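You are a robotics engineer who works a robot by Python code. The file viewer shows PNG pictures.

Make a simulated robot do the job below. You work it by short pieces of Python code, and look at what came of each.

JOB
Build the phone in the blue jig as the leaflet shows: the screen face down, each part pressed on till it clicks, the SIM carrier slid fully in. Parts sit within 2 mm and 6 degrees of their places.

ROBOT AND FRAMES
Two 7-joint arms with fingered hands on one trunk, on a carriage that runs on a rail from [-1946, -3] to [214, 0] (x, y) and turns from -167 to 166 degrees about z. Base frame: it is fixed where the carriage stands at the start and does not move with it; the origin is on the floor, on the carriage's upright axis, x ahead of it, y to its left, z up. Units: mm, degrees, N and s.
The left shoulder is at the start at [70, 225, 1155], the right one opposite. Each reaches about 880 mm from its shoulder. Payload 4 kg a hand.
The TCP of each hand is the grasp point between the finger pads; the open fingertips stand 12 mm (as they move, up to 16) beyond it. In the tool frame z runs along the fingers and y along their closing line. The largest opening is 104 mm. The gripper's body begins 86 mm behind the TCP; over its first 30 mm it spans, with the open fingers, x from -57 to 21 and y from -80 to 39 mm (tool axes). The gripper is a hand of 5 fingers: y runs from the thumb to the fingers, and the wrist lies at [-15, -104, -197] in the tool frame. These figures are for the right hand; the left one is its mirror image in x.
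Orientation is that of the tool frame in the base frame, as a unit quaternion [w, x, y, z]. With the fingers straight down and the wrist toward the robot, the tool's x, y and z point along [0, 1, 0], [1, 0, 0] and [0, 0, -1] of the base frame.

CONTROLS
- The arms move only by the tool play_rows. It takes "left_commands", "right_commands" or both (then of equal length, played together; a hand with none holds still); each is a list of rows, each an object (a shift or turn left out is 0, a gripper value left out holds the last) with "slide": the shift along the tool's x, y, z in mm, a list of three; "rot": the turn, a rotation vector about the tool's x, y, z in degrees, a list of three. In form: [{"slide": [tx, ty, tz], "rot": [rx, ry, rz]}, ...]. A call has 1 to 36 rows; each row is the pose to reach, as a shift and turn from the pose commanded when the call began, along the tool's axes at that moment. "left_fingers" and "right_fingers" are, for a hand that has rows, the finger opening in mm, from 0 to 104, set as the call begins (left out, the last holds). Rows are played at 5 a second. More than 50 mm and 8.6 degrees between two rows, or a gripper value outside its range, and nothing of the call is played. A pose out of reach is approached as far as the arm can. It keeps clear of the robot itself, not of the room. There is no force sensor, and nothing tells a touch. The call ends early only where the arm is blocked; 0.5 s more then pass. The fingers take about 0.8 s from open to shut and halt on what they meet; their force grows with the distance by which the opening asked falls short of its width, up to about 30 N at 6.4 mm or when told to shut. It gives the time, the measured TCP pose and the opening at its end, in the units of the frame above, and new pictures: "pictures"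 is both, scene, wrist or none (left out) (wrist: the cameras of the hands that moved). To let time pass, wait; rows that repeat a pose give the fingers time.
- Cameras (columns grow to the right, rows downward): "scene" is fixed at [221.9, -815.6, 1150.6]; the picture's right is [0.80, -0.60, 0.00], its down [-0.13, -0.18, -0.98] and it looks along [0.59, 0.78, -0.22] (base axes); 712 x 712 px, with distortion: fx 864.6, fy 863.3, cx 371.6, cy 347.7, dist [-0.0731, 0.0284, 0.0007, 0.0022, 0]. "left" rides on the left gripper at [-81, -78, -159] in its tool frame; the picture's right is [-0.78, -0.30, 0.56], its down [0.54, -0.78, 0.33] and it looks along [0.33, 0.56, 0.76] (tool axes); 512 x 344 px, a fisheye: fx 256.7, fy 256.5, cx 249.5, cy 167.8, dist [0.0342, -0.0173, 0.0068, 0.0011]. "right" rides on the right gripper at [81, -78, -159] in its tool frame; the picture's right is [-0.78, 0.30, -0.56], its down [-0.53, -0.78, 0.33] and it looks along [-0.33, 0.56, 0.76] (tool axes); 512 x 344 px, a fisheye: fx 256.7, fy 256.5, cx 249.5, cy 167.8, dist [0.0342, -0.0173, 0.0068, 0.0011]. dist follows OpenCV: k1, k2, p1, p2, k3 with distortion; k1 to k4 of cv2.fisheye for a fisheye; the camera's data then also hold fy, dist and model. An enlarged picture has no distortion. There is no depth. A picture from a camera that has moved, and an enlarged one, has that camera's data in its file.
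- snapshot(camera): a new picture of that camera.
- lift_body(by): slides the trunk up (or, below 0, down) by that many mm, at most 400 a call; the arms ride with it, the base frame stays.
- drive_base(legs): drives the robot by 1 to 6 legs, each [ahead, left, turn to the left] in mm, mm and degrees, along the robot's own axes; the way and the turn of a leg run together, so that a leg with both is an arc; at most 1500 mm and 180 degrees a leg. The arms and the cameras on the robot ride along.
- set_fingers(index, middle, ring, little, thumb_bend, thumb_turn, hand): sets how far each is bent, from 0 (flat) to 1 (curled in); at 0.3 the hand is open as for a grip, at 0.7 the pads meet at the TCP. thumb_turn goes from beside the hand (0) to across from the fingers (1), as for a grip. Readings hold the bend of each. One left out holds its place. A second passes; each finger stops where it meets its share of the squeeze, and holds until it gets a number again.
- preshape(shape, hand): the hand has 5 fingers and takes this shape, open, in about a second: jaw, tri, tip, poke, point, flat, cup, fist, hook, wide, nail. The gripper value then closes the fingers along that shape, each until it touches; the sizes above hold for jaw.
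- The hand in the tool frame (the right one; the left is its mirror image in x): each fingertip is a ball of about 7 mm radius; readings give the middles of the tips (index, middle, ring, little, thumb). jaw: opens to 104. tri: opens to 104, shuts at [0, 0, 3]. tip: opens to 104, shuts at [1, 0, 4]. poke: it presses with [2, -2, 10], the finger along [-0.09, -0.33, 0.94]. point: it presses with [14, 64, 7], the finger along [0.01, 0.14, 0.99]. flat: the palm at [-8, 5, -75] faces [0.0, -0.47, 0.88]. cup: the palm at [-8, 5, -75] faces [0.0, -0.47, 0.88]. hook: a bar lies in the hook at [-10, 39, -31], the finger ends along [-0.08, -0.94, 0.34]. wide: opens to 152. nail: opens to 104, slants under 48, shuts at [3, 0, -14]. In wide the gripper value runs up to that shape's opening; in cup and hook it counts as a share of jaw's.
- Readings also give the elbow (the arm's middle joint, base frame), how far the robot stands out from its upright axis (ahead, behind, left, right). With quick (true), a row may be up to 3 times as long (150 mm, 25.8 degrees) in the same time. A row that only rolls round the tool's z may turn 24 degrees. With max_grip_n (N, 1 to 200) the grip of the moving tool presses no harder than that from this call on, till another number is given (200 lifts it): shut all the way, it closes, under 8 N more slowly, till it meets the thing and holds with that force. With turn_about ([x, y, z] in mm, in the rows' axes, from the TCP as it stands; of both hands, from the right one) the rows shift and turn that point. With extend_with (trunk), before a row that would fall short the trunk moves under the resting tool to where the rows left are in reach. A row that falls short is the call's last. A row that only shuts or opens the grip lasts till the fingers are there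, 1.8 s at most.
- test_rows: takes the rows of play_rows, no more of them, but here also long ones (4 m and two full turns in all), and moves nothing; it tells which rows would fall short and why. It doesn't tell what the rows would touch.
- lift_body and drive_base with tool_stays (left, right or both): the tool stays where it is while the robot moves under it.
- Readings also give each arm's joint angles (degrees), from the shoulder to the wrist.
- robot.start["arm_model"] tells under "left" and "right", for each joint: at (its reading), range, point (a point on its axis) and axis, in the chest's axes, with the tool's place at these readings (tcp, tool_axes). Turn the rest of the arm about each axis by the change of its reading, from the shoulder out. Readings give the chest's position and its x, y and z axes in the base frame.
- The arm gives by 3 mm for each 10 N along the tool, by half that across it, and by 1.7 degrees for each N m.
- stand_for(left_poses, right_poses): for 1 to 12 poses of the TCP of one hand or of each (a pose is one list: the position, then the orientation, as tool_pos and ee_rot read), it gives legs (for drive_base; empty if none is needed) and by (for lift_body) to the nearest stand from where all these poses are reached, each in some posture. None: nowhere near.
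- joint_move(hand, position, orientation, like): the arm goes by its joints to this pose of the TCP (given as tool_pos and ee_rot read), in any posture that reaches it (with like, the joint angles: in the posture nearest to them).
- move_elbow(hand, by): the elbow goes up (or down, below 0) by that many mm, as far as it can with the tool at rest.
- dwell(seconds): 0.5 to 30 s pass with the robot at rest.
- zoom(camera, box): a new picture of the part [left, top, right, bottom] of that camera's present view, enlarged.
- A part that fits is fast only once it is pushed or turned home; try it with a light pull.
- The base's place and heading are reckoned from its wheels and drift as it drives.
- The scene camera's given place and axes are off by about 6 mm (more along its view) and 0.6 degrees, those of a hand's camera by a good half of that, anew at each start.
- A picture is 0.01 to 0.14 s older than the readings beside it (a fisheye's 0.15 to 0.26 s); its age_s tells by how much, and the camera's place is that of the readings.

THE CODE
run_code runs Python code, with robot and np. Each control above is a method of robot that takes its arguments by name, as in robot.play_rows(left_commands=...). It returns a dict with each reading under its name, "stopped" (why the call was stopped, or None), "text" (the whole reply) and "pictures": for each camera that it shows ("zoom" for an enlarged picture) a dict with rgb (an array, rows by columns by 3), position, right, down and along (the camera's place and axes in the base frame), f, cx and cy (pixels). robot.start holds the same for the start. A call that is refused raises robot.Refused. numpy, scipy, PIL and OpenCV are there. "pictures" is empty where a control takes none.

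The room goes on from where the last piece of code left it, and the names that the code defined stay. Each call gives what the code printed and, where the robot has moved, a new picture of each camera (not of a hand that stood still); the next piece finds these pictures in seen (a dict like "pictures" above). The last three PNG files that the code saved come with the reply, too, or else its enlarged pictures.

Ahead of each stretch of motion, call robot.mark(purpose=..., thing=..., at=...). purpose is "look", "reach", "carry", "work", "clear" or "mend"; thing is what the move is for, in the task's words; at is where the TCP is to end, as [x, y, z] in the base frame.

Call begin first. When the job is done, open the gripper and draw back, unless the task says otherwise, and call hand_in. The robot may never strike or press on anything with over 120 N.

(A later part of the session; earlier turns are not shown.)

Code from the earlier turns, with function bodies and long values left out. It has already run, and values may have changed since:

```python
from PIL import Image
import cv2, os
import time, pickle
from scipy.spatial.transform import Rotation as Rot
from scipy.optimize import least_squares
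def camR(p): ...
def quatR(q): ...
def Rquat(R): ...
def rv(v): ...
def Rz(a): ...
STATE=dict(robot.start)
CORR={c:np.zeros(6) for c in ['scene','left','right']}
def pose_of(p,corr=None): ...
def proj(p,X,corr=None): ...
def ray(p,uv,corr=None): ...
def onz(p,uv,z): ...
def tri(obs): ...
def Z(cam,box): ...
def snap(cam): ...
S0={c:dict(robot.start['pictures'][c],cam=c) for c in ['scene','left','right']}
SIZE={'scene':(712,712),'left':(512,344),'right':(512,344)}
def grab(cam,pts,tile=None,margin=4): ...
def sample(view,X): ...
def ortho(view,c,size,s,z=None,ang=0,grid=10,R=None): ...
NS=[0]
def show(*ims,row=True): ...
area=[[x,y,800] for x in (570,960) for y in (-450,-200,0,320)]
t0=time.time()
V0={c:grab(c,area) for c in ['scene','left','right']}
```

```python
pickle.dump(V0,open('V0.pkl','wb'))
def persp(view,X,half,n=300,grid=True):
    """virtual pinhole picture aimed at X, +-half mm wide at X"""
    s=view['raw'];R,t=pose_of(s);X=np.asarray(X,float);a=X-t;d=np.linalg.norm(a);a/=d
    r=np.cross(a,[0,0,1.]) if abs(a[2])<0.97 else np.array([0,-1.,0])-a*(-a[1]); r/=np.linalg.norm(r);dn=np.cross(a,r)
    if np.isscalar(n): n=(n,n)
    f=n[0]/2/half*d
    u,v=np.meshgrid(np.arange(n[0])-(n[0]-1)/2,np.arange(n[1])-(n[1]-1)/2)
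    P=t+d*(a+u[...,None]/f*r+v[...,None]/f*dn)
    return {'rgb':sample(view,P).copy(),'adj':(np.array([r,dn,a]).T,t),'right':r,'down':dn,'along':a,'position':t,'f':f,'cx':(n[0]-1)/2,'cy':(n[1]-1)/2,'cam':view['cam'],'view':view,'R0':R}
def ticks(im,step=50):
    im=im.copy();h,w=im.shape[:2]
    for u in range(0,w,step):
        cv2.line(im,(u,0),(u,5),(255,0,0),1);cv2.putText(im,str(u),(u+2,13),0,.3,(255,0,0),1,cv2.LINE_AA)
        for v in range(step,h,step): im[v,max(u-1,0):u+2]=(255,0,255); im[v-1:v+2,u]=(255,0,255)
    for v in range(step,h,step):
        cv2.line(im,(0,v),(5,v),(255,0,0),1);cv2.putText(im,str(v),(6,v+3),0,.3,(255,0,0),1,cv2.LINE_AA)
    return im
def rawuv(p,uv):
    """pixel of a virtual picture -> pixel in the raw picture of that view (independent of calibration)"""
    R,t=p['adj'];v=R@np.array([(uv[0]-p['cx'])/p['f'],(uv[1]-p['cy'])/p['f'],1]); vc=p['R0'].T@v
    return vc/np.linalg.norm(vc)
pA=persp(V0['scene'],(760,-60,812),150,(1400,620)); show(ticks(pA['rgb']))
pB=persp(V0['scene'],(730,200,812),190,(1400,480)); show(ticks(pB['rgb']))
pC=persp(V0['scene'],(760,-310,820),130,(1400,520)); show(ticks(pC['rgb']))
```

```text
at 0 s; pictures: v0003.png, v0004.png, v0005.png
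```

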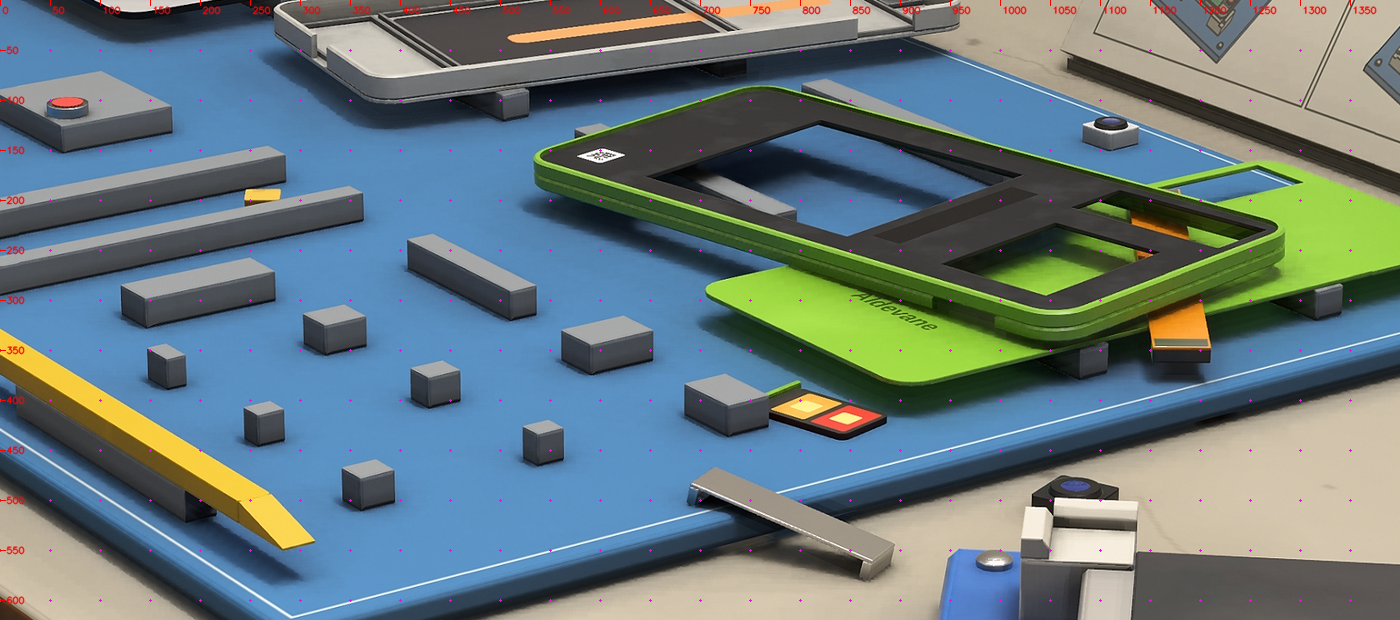

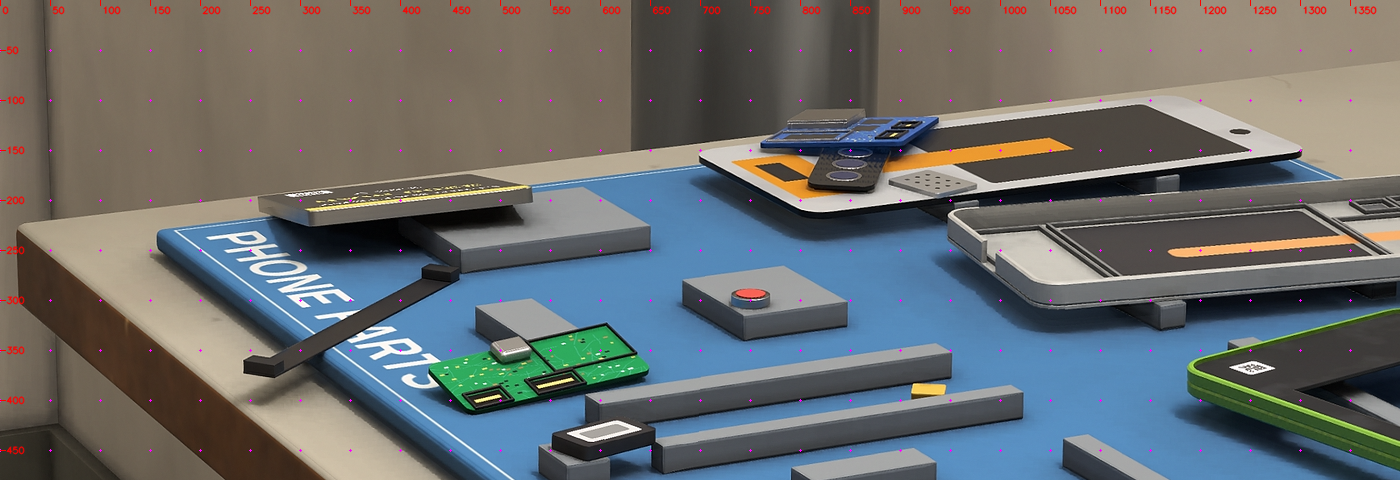

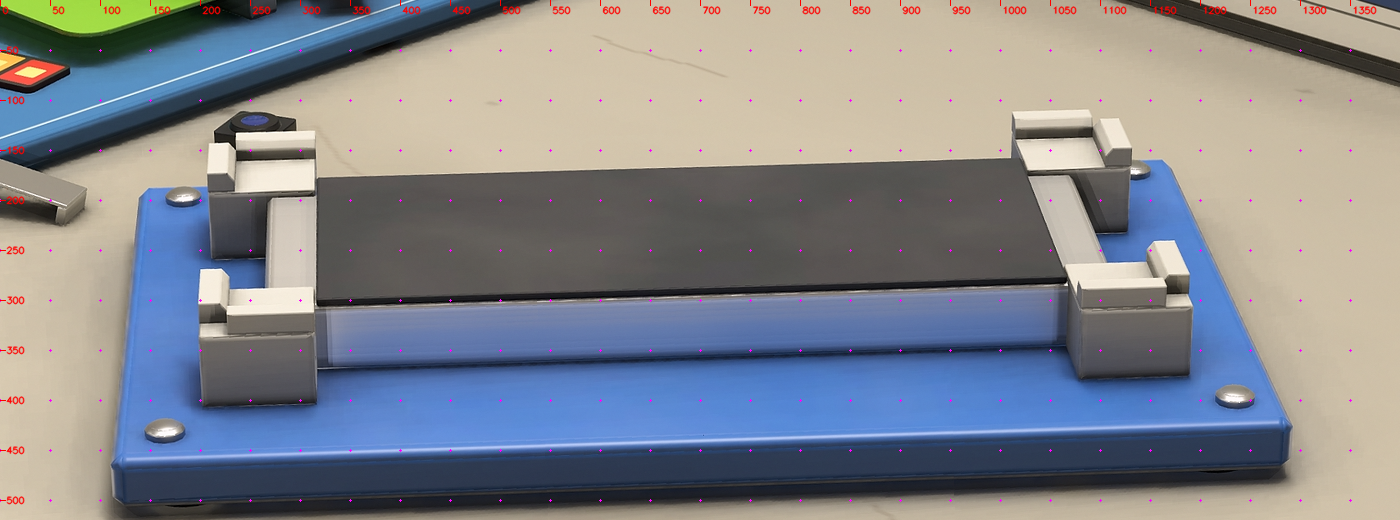

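```python
def dir_from_point(view,X):
    R,t=pose_of(view['raw']); v=R.T@(np.asarray(X,float)-t); return v/np.linalg.norm(v)
def oL(u,v): return dir_from_point(V0['left'],[770-(v-462)/2.2,60-(u-572)/2.2,806])
def oR(u,v): return dir_from_point(V0['right'],[770-(v-462)/2.2,-200-(u-572)/2.2,806])
OBS=[]  # (view, name, camera-frame direction)
for n,uv in dict(nr=(1066,805),fr=(1064,55),nl=(63,808),fl=(60,60),motor=(414,557),hole=(198.5,71.5),rqr=(684.5,366.5),blens=(1120,430),glens=(744,76),simo=(993,478),simr=(1017,472),bqr=(41,705)).items(): OBS.append((V0['left'],n,oL(*uv)))
for n,uv in dict(nr=(437,821),fr=(439,80),rqr=(37,384),blens=(497,452),glens=(112,97),simo=(362,498),simr=(385,492),s1=(574,552),s2=(755,715),s3=(1044,396),s4=(863,232)).items(): OBS.append((V0['right'],n,oR(*uv)))
for p,d in [(pA,dict(nr=(291,616),rqr=(601,155),blens=(1074,486),glens=(1110,122),simo=(805,406),simr=(842,418),motor=(67,102))),(pB,dict(nl=(174,233),hole=(1239,131.5),bqr=(309,193))),(pC,dict(s1=(183,195),s2=(164,428),s3=(1234,394)))]:
    for n,uv in d.items(): OBS.append((V0['scene'],n,rawuv(p,uv)))
names=sorted({o[1] for o in OBS}); cams=['scene','left','right']
def tri_d(obs,corr=None):
    A=np.zeros((3,3));b=np.zeros(3)
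    for v,d in obs:
        R,t=pose_of(v['raw'],None if corr is None else corr[v['cam']]); w=R@d; M=np.eye(3)-np.outer(w,w);A+=M;b+=M@t
    return np.linalg.solve(A,b)
names=[n for n in names if sum(o[1]==n for o in OBS)>1]
X0=np.array([tri_d([(o[0],o[2]) for o in OBS if o[1]==n]) for n in names])
def res(x):
    c={k:x[6*i:6*i+6] for i,k in enumerate(cams)}; P=dict(zip(names,x[18:].reshape(-1,3))); r=[]
    for v,n,d in OBS:
        if n not in P: continue
        R,t=pose_of(v['raw'],c[v['cam']]); r+=list(np.cross(R.T@(P[n]-t),d)/0.4)
    r+=list(c['scene']/([.5]*3+[5,5,8]))
    for k in('left','right'): r+=list(c[k]/([.3]*3+[3]*3))
    r+=[(P['nr'][2]-P['nl'][2])/.2,(P['nr'][2]-P['fr'][2])/.2,(P['s1'][2]-P['s2'][2])/.2,(P['s1'][2]-P['s3'][2])/.2]
    return np.array(r)
sol=least_squares(res,np.r_[np.zeros(18),X0.ravel()])
print(sol.x[:18].reshape(3,6),sol.cost)
PT=dict(zip(names,sol.x[18:].reshape(-1,3)))
for n in names: print(n,PT[n])
print(np.abs(sol.fun[:-22]).max()*.4)
```

```text
[[ 0.84 -0.33 -0.27 -1.6  -4.82 -2.4 ]
 [ 0.04 -0.05  0.37  1.11  2.8   0.94]
 [ 0.02  0.19 -0.17  2.03 -1.33  1.41]] 8.112369752472068
blens [ 764.44 -170.06  826.12]
bqr [646.17 295.62 833.06]
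fr [ 924.39 -144.95  828.55]
glens [910.83  -5.29 834.24]
hole [910.71 226.22 838.51]
motor [704.86 136.43 839.1 ]
nl [603.3  287.57 828.56]
nr [ 602.14 -144.48  828.56]
rqr [782.47  23.06 841.3 ]
s1 [ 716.93 -204.03  833.17]
s2 [ 646.79 -282.16  833.17]
s3 [ 785.02 -406.88  833.16]
simo [ 741.46 -112.27  830.25]
simr [ 743.68 -122.26  830.5 ]
0.4091078457065578
at 0 s; pictures: none, as the robot has not moved
```

```python
for i,k in enumerate(cams): CORR[k]=sol.x[6*i:6*i+6].copy()
show(ortho(V0['left'],(840,235,839),(130,180),5),ortho(V0['left'],(865,120,840),(120,200),4.5))
show(ortho(V0['right'],(835,-50,840),(220,200),4.5))
a=persp(V0['scene'],(795,245,840),55,(700,300));b=persp(V0['scene'],(660,250,835),55,(700,300));c=persp(V0['scene'],(650,90,835),55,(700,300));d=persp(V0['scene'],(840,-90,838),55,(700,300))
show(np.vstack([np.hstack([a['rgb'],b['rgb']]),np.hstack([c['rgb'],d['rgb']])]))
```

```text
at 0 s; pictures: v0006.png, v0007.png, v0008.png
```

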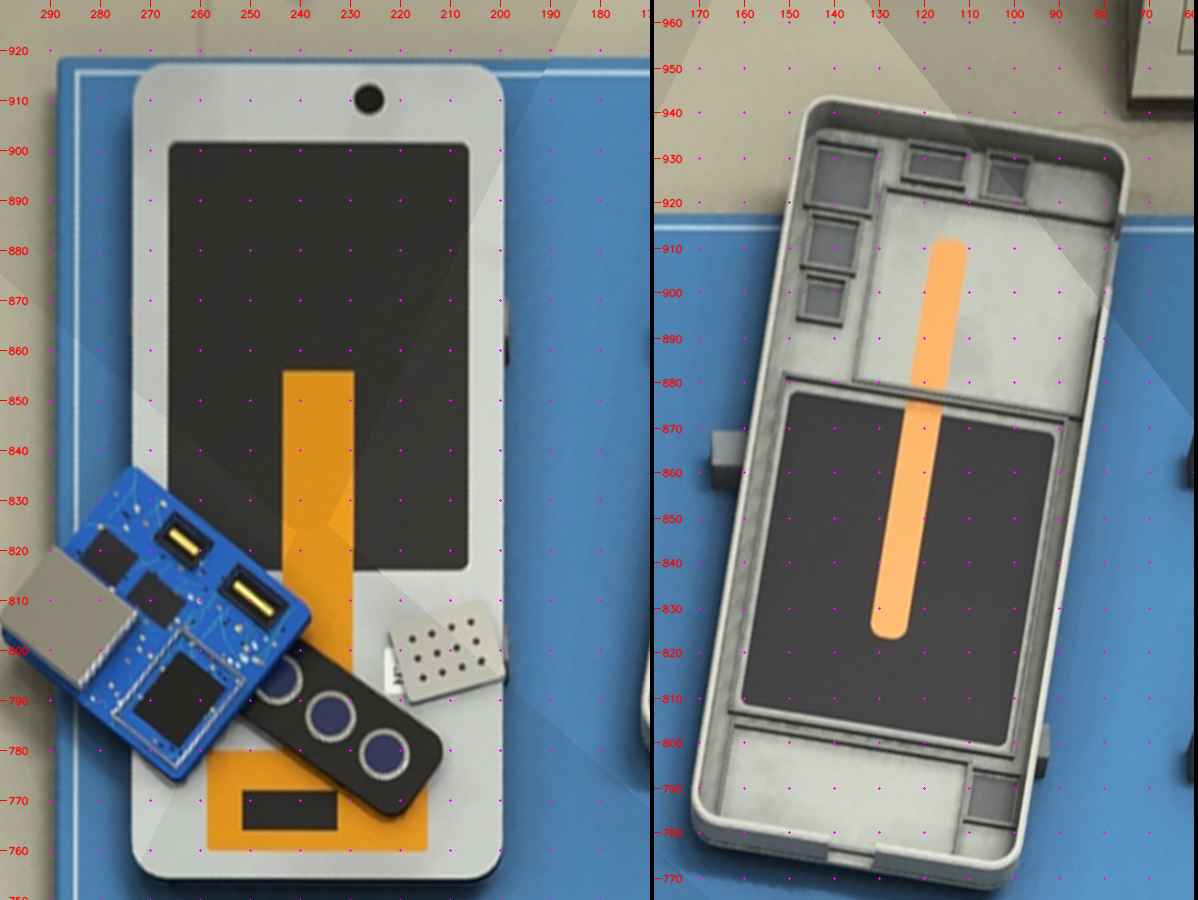

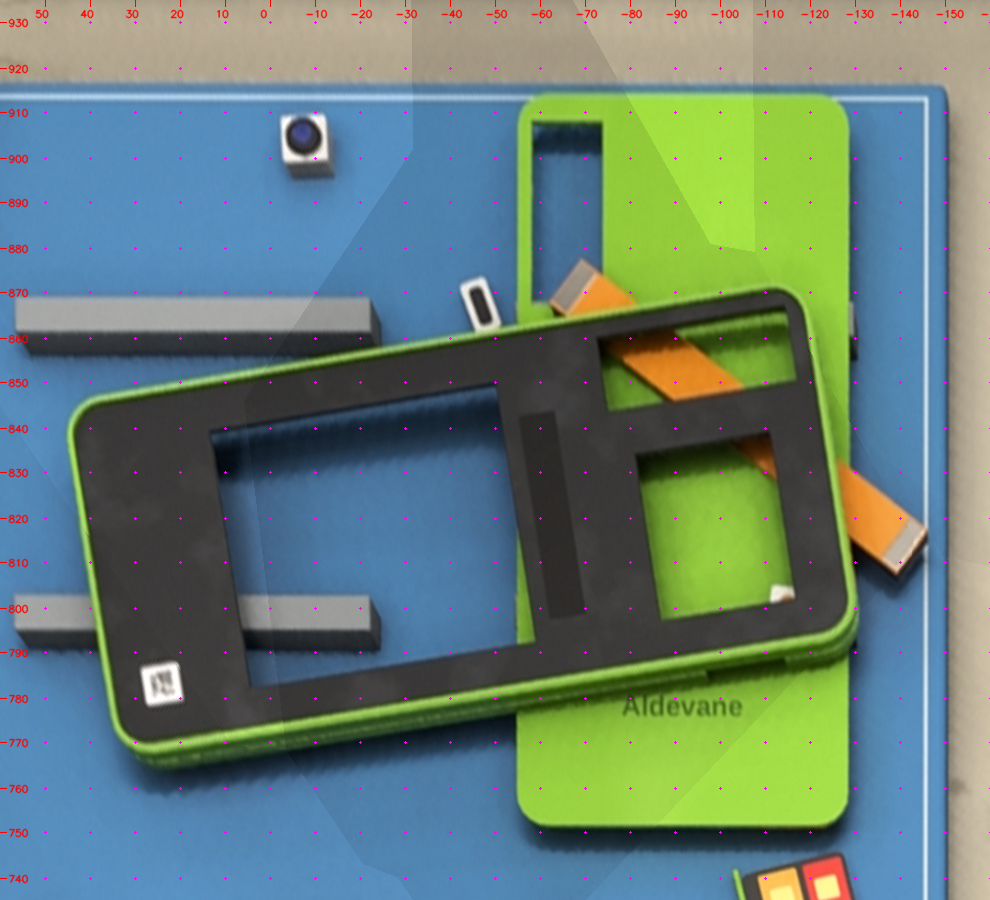

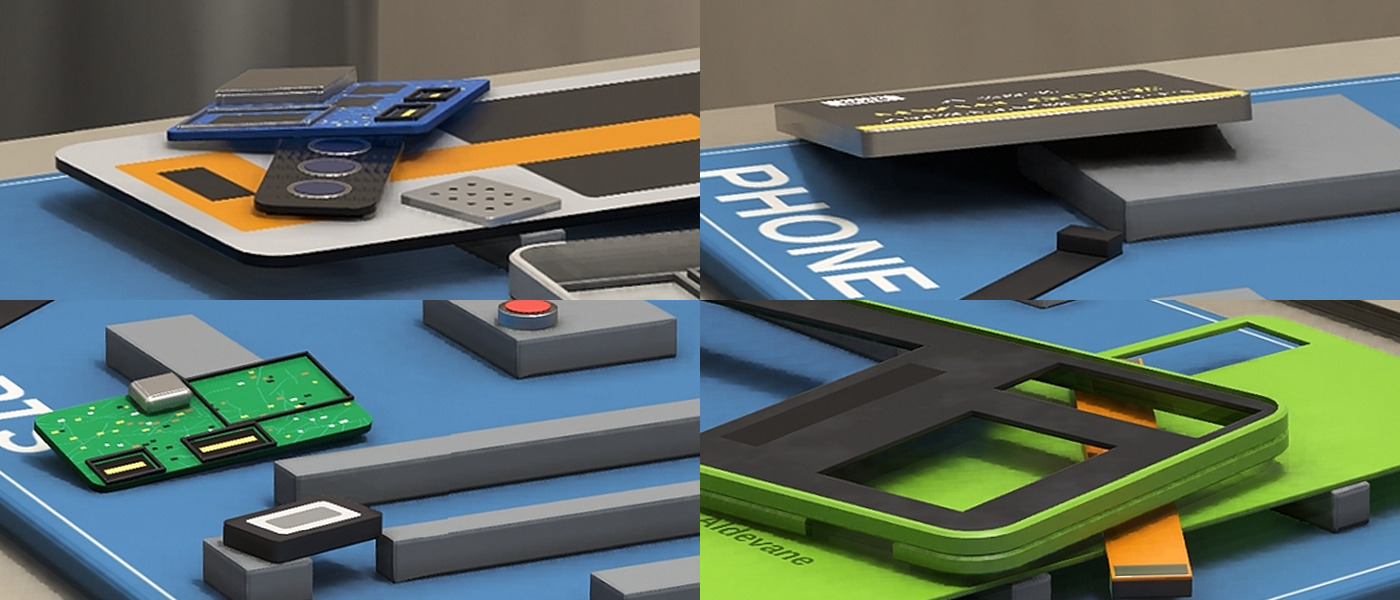

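```python
AM=robot.start['arm_model']
def fk(hand,q,all=False):
    m=AM[hand];T=np.eye(4);P=[]
    for i in range(7):
        a=np.array(m['axis'][i]);p=np.array(m['point'][i]);R=Rot.from_rotvec(a*np.radians(q[i]-m['at'][i])).as_matrix()
        P.append((T[:3,:3]@p+T[:3,3],T[:3,:3]@a))
        E=np.eye(4);E[:3,:3]=R;E[:3,3]=p-R@p;T=T@E
    r=(T[:3,:3]@np.array(m['tcp'])+T[:3,3],T[:3,:3]@np.array(m['tool_axes']).T)
    return r+(P,) if all else r
def down(yaw,tx=0,ty=0):
    """fingers down, tool y heading = yaw; then tilt about tool x, y"""
    return Rz(yaw)@np.array([[0,1,0],[1,0,0],[0,0,-1.]])@rv([tx,0,0])@rv([0,ty,0])
def ik(hand,p,R,base,q0=None):
    Rb=Rz(base[2]);pc=Rb.T@(np.array(p,float)-[base[0],base[1],base[3]]);Rc=Rb.T@R
    m=AM[hand];q=np.array(m['at'] if q0 is None else q0,float);rg=np.array(m['range']);
    for it in range(80):
        x,Rr,P=fk(hand,q,True);e=np.r_[pc-x,200*Rot.from_matrix(Rc@Rr.T).as_rotvec()]
        if np.linalg.norm(e)<.3: break
        J=np.array([np.r_[np.cross(a,x-o),200*a] for o,a in P]).T
        w=np.ones(7)
        for k in range(3):
            Jw=J*w;dq=w*(Jw.T@np.linalg.solve(Jw@Jw.T+100*np.eye(6),e));dq=np.degrees(dq);dq*=min(1,15/np.abs(dq).max())
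            bad=((q+dq<rg[:,0]+2)&(dq<0))|((q+dq>rg[:,1]-2)&(dq>0))
            if not bad.any(): break
            w[bad]=0
        q=np.clip(q+dq,rg[:,0]+2,rg[:,1]-2)
    return q,np.linalg.norm(e)
print(down(0),Rquat(down(0)))
pts={'board':(805,266,845),'disp':(835,236,840),'batt':(670,270,835),'bflex':(625,180,830),'gcam':(910,-5,832),'cover':(833,-92,838),'mid':(700,0,835),'jig0':(705,-250,850),'jig1':(800,-340,850)}
def yawrange(hand,p,base):
    out=[]
    for sgn in(-1,1):
        q=None;y0=30 if hand=='right' else -20;last=None
        for y in range(y0,sgn*200,sgn*15):
            q,e=ik(hand,p,down(y),base,q)
            if e>1: break
            last=y
        out.append(last)
    return out
for base in [(200,0,0,1155),(200,0,20,1100),(200,0,35,1100),(200,0,20,1030)]:
    print(base,{k:yawrange('right',p,base) for k,p in pts.items()})
for base in [(200,0,0,1100),(200,0,20,1100)]:
    print('L',base,{k:yawrange('left',p,base) for k,p in pts.items()})
```

```text
[[ 0.  1.  0.]
 [ 1.  0.  0.]
 [ 0.  0. -1.]] [0.0, 0.7071067811865475, 0.7071067811865475, 0.0]
(200, 0, 0, 1155) {'board': [None, None], 'disp': [30, 45], 'batt': [15, 75], 'bflex': [-30, 75], 'gcam': [-45, 30], 'cover': [-120, 45], 'mid': [-195, 60], 'jig0': [-195, 30], 'jig1': [None, None]}
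(200, 0, 20, 1100) {'board': [-45, 60], 'disp': [-45, 60], 'batt': [-60, 75], 'bflex': [-195, 90], 'gcam': [-105, 45], 'cover': [-195, 45], 'mid': [-195, 60], 'jig0': [-195, 105], 'jig1': [15, 120]}
(200, 0, 35, 1100) {'board': [-90, 75], 'disp': [-90, 60], 'batt': [-195, 90], 'bflex': [-195, 90], 'gcam': [-195, 45], 'cover': [-195, 120], 'mid': [None, None], 'jig0': [15, 120], 'jig1': [-15, 120]}
(200, 0, 20, 1030) {'board': [-45, 60], 'disp': [-45, 60], 'batt': [-60, 75], 'bflex': [-195, 90], 'gcam': [-105, 45], 'cover': [-195, 45], 'mid': [-195, 60], 'jig0': [-195, 30], 'jig1': [None, None]}
L (200, 0, 0, 1100) {'board': [-185, 145], 'disp': [-140, 145], 'batt': [-185, 100], 'bflex': [-185, 70], 'gcam': [-80, 55], 'cover': [-110, 55], 'mid': [-185, 100], 'jig0': [-110, -5], 'jig1': [None, None]}
L (200, 0, 20, 1100) {'board': [-95, 115], 'disp': [-80, 85], 'batt': [-185, 130], 'bflex': [-185, 115], 'gcam': [None, None], 'cover': [None, None], 'mid': [-140, 55], 'jig0': [None, None], 'jig1': [None, None]}
at 0 s; pictures: none, as the robot has not moved
```

```python
def ik(hand,p,R,base,q0=None,iters=60):
    Rb=Rz(base[2]);pc=Rb.T@(np.array(p,float)-[base[0],base[1],base[3]]);Rc=Rb.T@R
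    m=AM[hand];q=np.array(m['at'] if q0 is None else q0,float);rg=np.array(m['range']);mid=rg.mean(1);hw=(rg[:,1]-rg[:,0])/2
    for it in range(iters):
        x,Rr,P=fk(hand,q,True);e=np.r_[pc-x,200*Rot.from_matrix(Rc@Rr.T).as_rotvec()]
        J=np.array([np.r_[np.cross(a,x-o),200*a] for o,a in P]).T
        w=np.ones(7);s=(q-mid)/hw;g=-np.radians(8)*s**7*(it<iters-15)
        if np.linalg.norm(e)<.3 and (np.abs(s).max()<.8 or it>=iters-15 or it>20): break
        for k in range(3):
            Jw=J*w;Ji=Jw.T@np.linalg.inv(Jw@Jw.T+50*np.eye(6));dq=w*(Ji@e+(np.eye(7)-Ji@Jw)@g);dq=np.degrees(dq);dq*=min(1,15/np.abs(dq).max())
            bad=((q+dq<rg[:,0]+1)&(dq<0))|((q+dq>rg[:,1]-1)&(dq>0))
            if not bad.any(): break
            w[bad]=0
        q=np.clip(q+dq,rg[:,0]+1,rg[:,1]-1)
    x,Rr=fk(hand,q);return q,np.linalg.norm(np.r_[pc-x,200*Rot.from_matrix(Rc@Rr.T).as_rotvec()])
def yawrange(hand,p,base):
    out=[];y0=np.degrees(np.arctan2(p[1]-(-225 if hand=='right' else 225),p[0]-base[0]-70));y0=int(round(y0/15)*15)
    for sgn in(-1,1):
        q=None;last=None
        for y in range(y0,sgn*200,sgn*15):
            q,e=ik(hand,p,down(y),base,q)
            if e>1: break
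            last=y
        out.append(last)
    return out
for base in [(0,0,0,1155),(200,0,0,1155),(200,0,20,1155),(200,0,20,1250),(200,0,35,1200)]:
    print(base,{k:yawrange('right',p,base) for k,p in pts.items()})
for base in [(200,0,0,1155),(200,0,20,1200)]:
    print('L',base,{k:yawrange('left',p,base) for k,p in pts.items()})
P=lambda p,y:[float(v) for v in p]+Rquat(down(y))
r=robot.stand_for(right_poses=[P(pts['disp'],90),P(pts['board'],50),P(pts['cover'],90),P(pts['jig1'],48),P(pts['jig1'],-42),P(pts['jig0'],48),P(pts['gcam'],0),P(pts['batt'],0)]);print(r['text'])
```

```text
(0, 0, 0, 1155) {'board': [None, None], 'disp': [None, None], 'batt': [None, None], 'bflex': [-15, 45], 'gcam': [None, None], 'cover': [None, None], 'mid': [-60, 30], 'jig0': [-105, 15], 'jig1': [-45, -15]}
(200, 0, 0, 1155) {'board': [45, 45], 'disp': [30, 45], 'batt': [15, 75], 'bflex': [-30, 75], 'gcam': [-60, 30], 'cover': [-120, 45], 'mid': [-195, 60], 'jig0': [-195, 30], 'jig1': [-195, 15]}
(200, 0, 20, 1155) {'board': [-45, 60], 'disp': [-45, 60], 'batt': [-60, 75], 'bflex': [-195, 90], 'gcam': [-105, 45], 'cover': [-195, 45], 'mid': [-195, 75], 'jig0': [-195, 120], 'jig1': [-195, 120]}
(200, 0, 20, 1250) {'board': [-30, 60], 'disp': [-30, 60], 'batt': [-45, 75], 'bflex': [-195, 90], 'gcam': [-90, 45], 'cover': [-195, 45], 'mid': [-195, 75], 'jig0': [-195, 120], 'jig1': [-195, 60]}
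(200, 0, 35, 1200) {'board': [-75, 75], 'disp': [-75, 60], 'batt': [-195, 90], 'bflex': [-195, 105], 'gcam': [-150, 45], 'cover': [-195, 45], 'mid': [-195, 75], 'jig0': [-195, 120], 'jig1': [-195, 120]}
L (200, 0, 0, 1155) {'board': [-180, 135], 'disp': [-120, 150], 'batt': [-195, 105], 'bflex': [-195, 75], 'gcam': [-75, 45], 'cover': [-105, 45], 'mid': [-195, 105], 'jig0': [-120, 0], 'jig1': [None, None]}
L (200, 0, 20, 1200) {'board': [-75, 105], 'disp': [-75, 90], 'batt': [-195, 120], 'bflex': [-195, 75], 'gcam': [None, None], 'cover': [None, None], 'mid': [-135, 60], 'jig0': [None, None], 'jig1': [None, None]}
legs: [[213.8, 0.3, 0.0], [0.0, 0.0, 30.0]]
by: 0.0
at 0 s; pictures: scene
```

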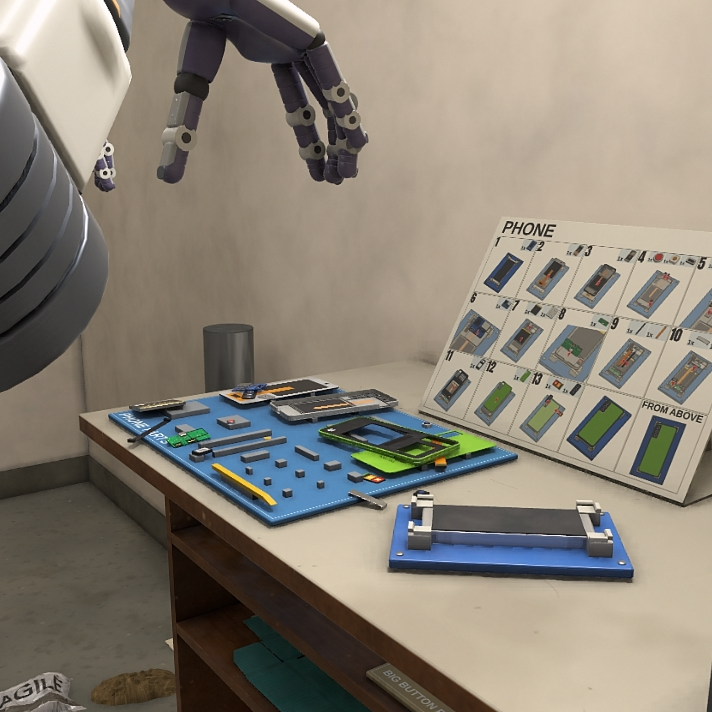

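```python
def yawrange(hand,p,base,q0=None):
    out=[];sh=np.array(base[:2])+Rz(base[2])[:2,:2]@[70,-225 if hand=='right' else 225];y0=np.degrees(np.arctan2(p[1]-sh[1],p[0]-sh[0]));y0=int(round(y0/15)*15)
    for sgn in(-1,1):
        q=q0;last=None
        for y in range(y0,sgn*200,sgn*15):
            q,e=ik(hand,p,down(y),base,q)
            if e>1: break
            last=y
        out.append(last)
    return out
qf=[81.3,55.3,-40.5,112.7,70.5,-107.2,43.5]
print(fk('right',qf)[0],fk('right',AM['right']['at'])[0])
for base in [(210,0,0,1155),(210,0,15,1155),(210,0,30,1155)]:
    print(base,{k:yawrange('right',p,base,qf) for k,p in pts.items()})
for nm,y in [('cover',45),('cover',90),('jig1',48),('jig1',-42),('disp',90),('disp',0)]:
    for q0 in (None,qf):
        q,e=ik('right',pts[nm],down(y),(210,0,30,1155),q0,120);print(nm,y,q,round(e,1),fk('right',q,True)[2][3][0])
# leaflet plane
show(ortho(V0['right'],(1000,-130,824),(620,300),1.6,grid=50))
```

```text
[ 514.13 -284.     -0.9 ] [ 514.3 -284.    -0.7]
(210, 0, 0, 1155) {'board': [30, 60], 'disp': [15, 60], 'batt': [15, 120], 'bflex': [-30, 180], 'gcam': [-60, 75], 'cover': [-120, 135], 'mid': [-105, 195], 'jig0': [-105, 195], 'jig1': [-150, 180]}
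(210, 0, 15, 1155) {'board': [-30, 105], 'disp': [-30, 105], 'batt': [-45, 165], 'bflex': [-60, 195], 'gcam': [-90, 120], 'cover': [-120, 195], 'mid': [-60, 195], 'jig0': [-90, 195], 'jig1': [-135, 195]}
(210, 0, 30, 1155) {'board': [-75, 150], 'disp': [-75, 135], 'batt': [-75, 195], 'bflex': [-60, 195], 'gcam': [-150, 165], 'cover': [-90, 195], 'mid': [-60, 195], 'jig0': [-90, 195], 'jig1': [-135, 195]}
cover 45 [  36.66   82.99  -54.16  111.45 -113.85   40.47 -160.41] 0.0 [ 113.76 -560.46  -39.23]
cover 45 [ 32.64  82.6  -49.69 111.44  66.08 -41.09  19.12] 0.1 [ 112.66 -560.19  -42.66]
cover 90 [ 107.97   77.49 -140.47  114.2  -134.     19.02 -162.27] 97.4 [ 156.62 -554.16   11.81]
cover 90 [ 34.2   74.12 -42.65  93.51 106.39 -59.6  -55.66] 0.1 [ 141.8  -548.28  -79.51]
jig1 48 [ -23.36  127.04  -52.94   98.85 -123.96  -36.73 -136.  ] 0.2 [ 157.17 -506.01  171.53]
jig1 48 [ 66.37 110.97 -94.74  98.87 128.66 -34.39 -55.29] 0.3 [ -25.1  -549.6    39.73]
jig1 -42 [  38.62  105.6   -69.46  119.57 -135.49   64.89  -69.91] 0.0 [  29.65 -557.5    61.67]
jig1 -42 [ 40.32 105.43 -70.79 119.56  44.4  -65.26 109.69] 0.0 [  28.23 -557.76   59.3 ]
disp 90 [ 104.81   25.93 -137.93   87.04  -98.76    9.89 -160.56] 48.9 [ 375.06 -361.64   65.23]
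disp 90 [ 60.08  27.38 -56.78  70.26  76.5  -63.89 -29.91] 0.0 [ 343.81 -366.44 -144.96]
disp 0 [  76.94   21.8   -90.64   80.75 -138.39   84.01  -85.8 ] 0.1 [ 384.68 -332.67  -73.28]
disp 0 [ 62.85  19.44 -68.98  80.8   26.01 -91.96  82.43] 0.2 [ 364.07 -320.53 -142.77]
at 0 s; pictures: v0009.png
```

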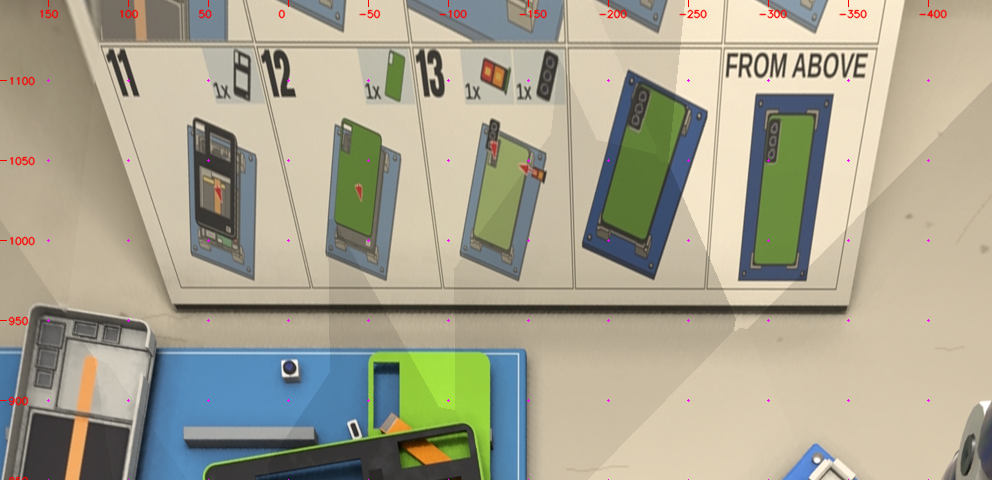

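```python
def upd(r):
    for k,v in r.items():
        if k not in('pictures','text'): STATE[k]=v
    if r.get('stopped'): print('STOPPED:',r['stopped'])
    return r
robot.mark(purpose='reach',thing='main board lying on the screen',at=[805,266,850])
r=upd(robot.preshape(shape='nail',hand='right'));print(r['text'])
tp=np.array(STATE['right_tool_pos'])
vs=grab('scene',[tp+[dx,0,dz] for dx in(-75,75) for dz in(-20,60)])
vr=grab('right',[tp+[dx,0,dz] for dx in(-75,75) for dz in(-20,30)])
show(persp(vs,tp+[0,0,20],80,(900,560))['rgb'],persp(vr,tp,85,(560,560))['rgb'])
```

```text
t: 0.9
left_tool_pos: [542.7, 254.4, 1133.7]
left_ee_rot: [0.0, 0.708, 0.706, -0.001]
left_grip_width: 103.7
left_shape: jaw
left_bend: [0.3, 0.3, 0.3, 0.3, 0.3, 0.97]
left_fingertips: [[-5.4, 57.4, 3.5], [10.7, 58.7, 4.0], [28.4, 60.2, -0.1], [42.8, 57.8, -19.4], [-0.3, -58.9, 1.8]]
left_joint angles: [73.1, 43.4, -32.3, 110.1, 58.4, -113.0, 40.7]
left_elbow: [317.6, 450.3, 1096.8]
right_tool_pos: [514.0, -284.3, 1153.4]
right_ee_rot: [0.0, 0.707, 0.707, -0.001]
right_grip_width: 103.2
right_shape: nail
right_bend: [0.31, 0.9, 0.92, 0.92, 0.3, 0.97]
right_fingertips: [[0.6, 58.2, 3.5], [-8.9, -4.0, -41.7], [-25.0, -7.1, -51.1], [-36.5, -8.9, -55.2], [0.3, -59.4, 1.4]]
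right_joint angles: [81.3, 55.3, -40.5, 112.7, -109.5, 107.2, -136.5]
right_elbow: [272.7, -497.4, 1139.3]
trunk travel left (down, up): [-650.0, 290.0]
robot x, y, heading: [-1.9, -3.9, 0.3]
stands out: [619.0, 2170.0, 532.0, 578.0]
chest position: [0.7, 0.5, 1155.3]
chest axes: [[1.0, 0.0, 0.0], [0.0, 1.0, 0.0], [0.0, 0.0, 1.0]]
at 1 s; pictures: scene, v0010.png
```

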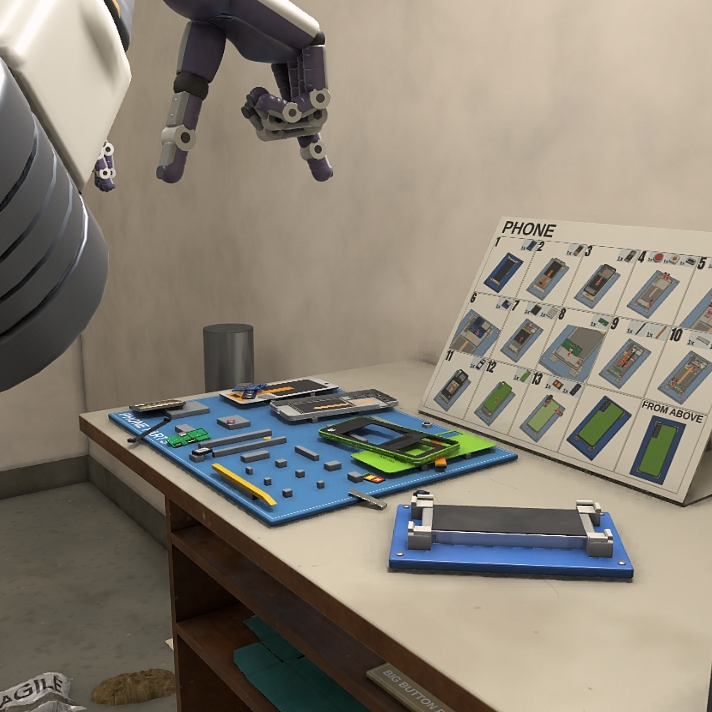

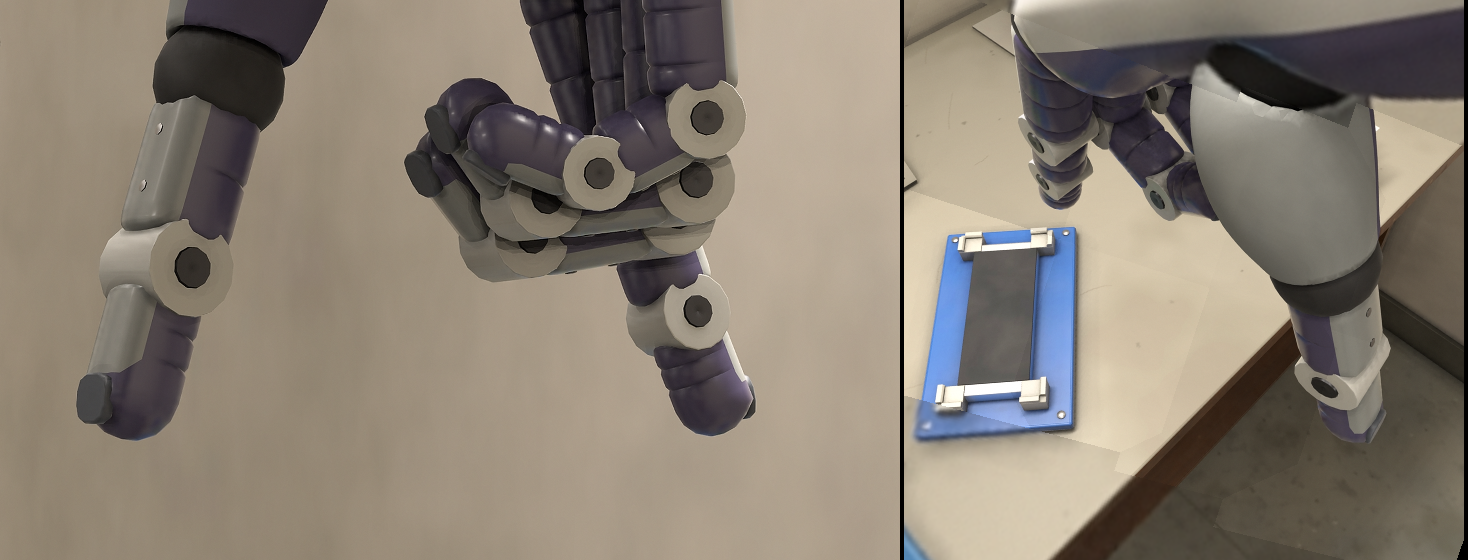

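```python
TIPLOG=[]
def logtips(hand='right'):
    f=STATE[hand+'_fingertips'];TIPLOG.append((hand,STATE[hand+'_shape'],STATE[hand+'_grip_width'],f[0],f[4],STATE[hand+'_bend']))
    print(hand,STATE[hand+'_shape'],'w',STATE[hand+'_grip_width'],'idx',f[0],'th',f[4],'bend',STATE[hand+'_bend'])
robot.mark(purpose='reach',thing='shield can lying on the screen',at=[799,211,850])
r=upd(robot.play_rows(right_commands=[{}],right_fingers=25));logtips()
tp=np.array(STATE['right_tool_pos'])
vs=grab('scene',[tp+[dx,0,dz] for dx in(-35,35) for dz in(-10,40)])
vr=grab('right',[tp+[dx,0,dz] for dx in(-35,35) for dz in(-10,30)])
ps=persp(vs,tp+[0,0,18],42,(900,560));pr=persp(vr,tp+[0,0,10],40,(560,560))
show(ticks(ps['rgb']),ticks(pr['rgb']))
Rt=quatR(STATE['right_ee_rot'])
for i in(0,4): X=tp+Rt@STATE['right_fingertips'][i];print(proj(ps,X),proj(pr,X))
print(ps['f']/np.linalg.norm(tp-ps['position']))
```

```text
right nail w 23.9 idx [3.2, 19.7, -13.7] th [3.0, -19.0, -14.9] bend [0.71, 0.93, 0.95, 0.96, 0.5, 1.0]
[614.3  328.29] [165.88 202.63]
[253.79 311.02] [367.78 350.05]
10.717666139009275
at 3 s; pictures: scene, right, v0011.png
```

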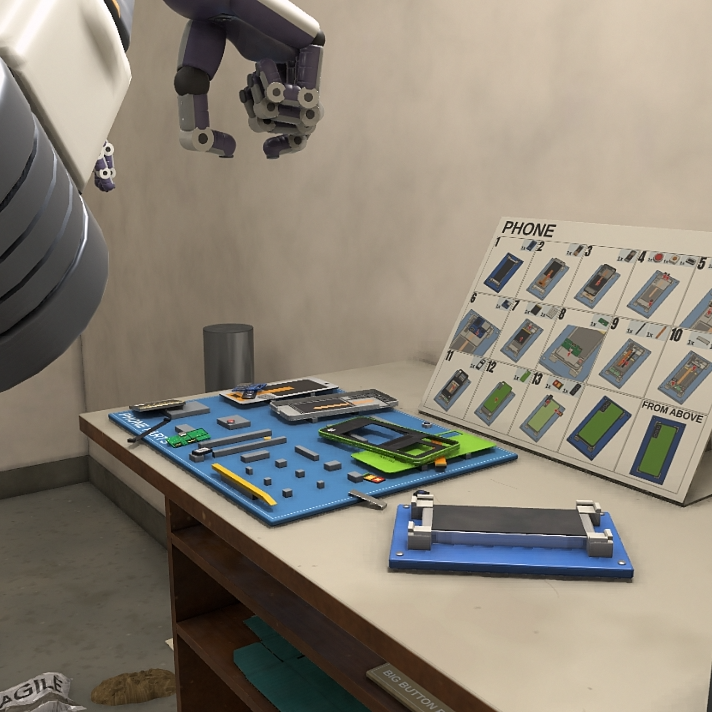

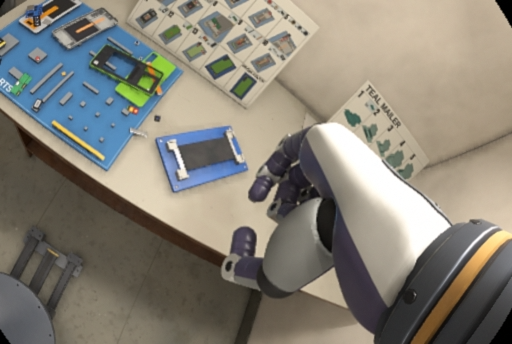

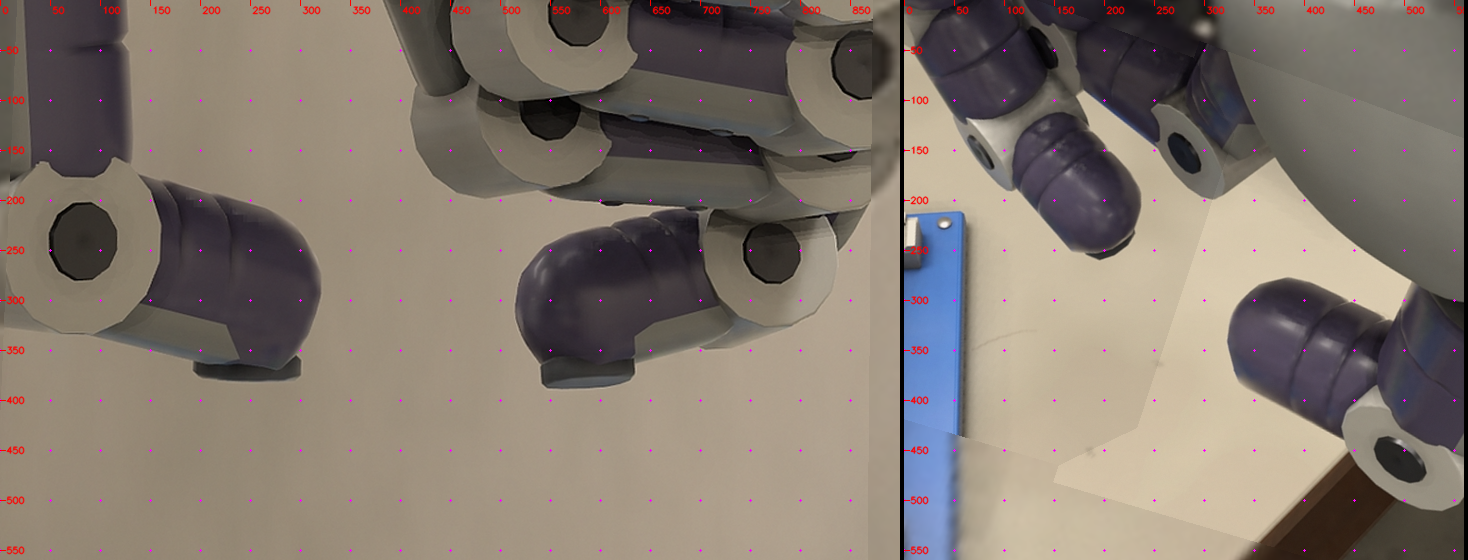

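```python
NAIL0={'scene':vs,'right':vr}
robot.mark(purpose='reach',thing='stand for the parts mat and the jig',at=[790,-91,1153])
r=upd(robot.drive_base(legs=[[210,0,0],[0,0,20]]));print(r['text'])
```

```text
t: 5.9
left_tool_pos: [637.8, 421.9, 1135.0]
left_ee_rot: [0.001, 0.575, 0.818, 0.0]
left_grip_width: 103.7
left_shape: jaw
left_bend: [0.3, 0.3, 0.3, 0.3, 0.3, 0.97]
left_fingertips: [[-5.4, 57.4, 3.5], [10.7, 58.7, 4.0], [28.4, 60.2, -0.1], [42.8, 57.8, -19.4], [-0.3, -58.9, 1.8]]
left_joint angles: [73.1, 43.4, -32.3, 110.1, 58.4, -113.0, 40.7]
left_elbow: [359.4, 534.6, 1099.0]
right_tool_pos: [792.1, -94.1, 1153.6]
right_ee_rot: [-0.001, 0.575, 0.818, 0.0]
right_grip_width: 24.2
right_shape: nail
right_bend: [0.71, 0.93, 0.95, 0.96, 0.5, 1.0]
right_fingertips: [[3.2, 19.7, -13.7], [-8.7, -3.9, -47.4], [-25.8, -6.5, -55.4], [-36.8, -7.8, -62.6], [2.4, -20.4, -15.5]]
right_joint angles: [81.3, 55.3, -40.5, 112.7, -109.5, 107.2, -136.5]
right_elbow: [640.4, -376.6, 1139.8]
trunk travel left (down, up): [-650.0, 290.0]
robot x, y, heading: [208.3, 3.9, 19.9]
stands out: [619.0, 2278.0, 943.0, 578.0]
chest position: [212.5, 0.6, 1154.6]
chest axes: [[0.9411, 0.3382, 0.0002], [-0.3382, 0.9411, 0.0006], [0.0, -0.0006, 1.0]]
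at 6 s; pictures: scene, right, left
```

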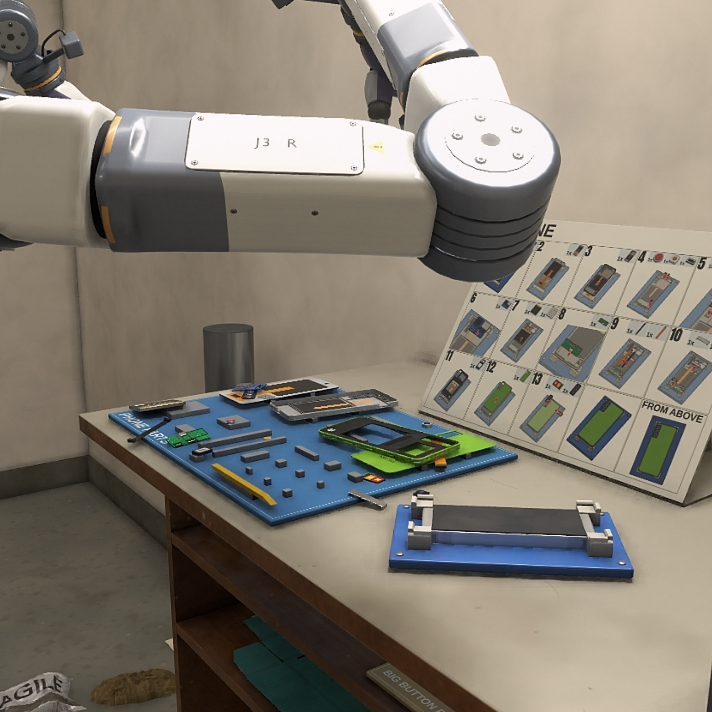

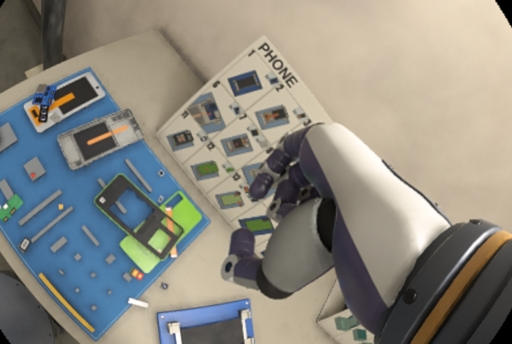

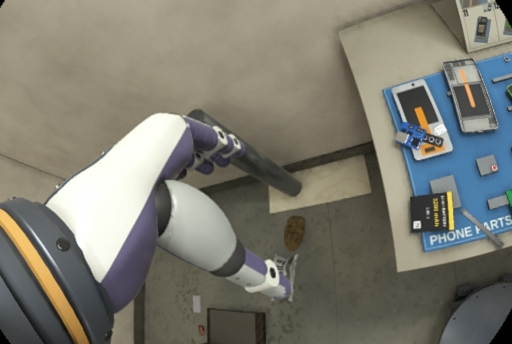

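```python
area=[[x,y,830] for x in (580,760,950) for y in (-420,-200,0,300)]
V1={'right':grab('right',area),'left':grab('left',[[x,y,830] for x in (580,950) for y in (50,320)])}
print(len(V1['right']['tiles']),V1['right']['raw']['position'])
show(ortho(V1['right'],(760,-20,834.5),(420,360),3,grid=20))
```

```text
25 [ 691.9  -43.2 1313.2]
at 6 s; pictures: v0012.png
```

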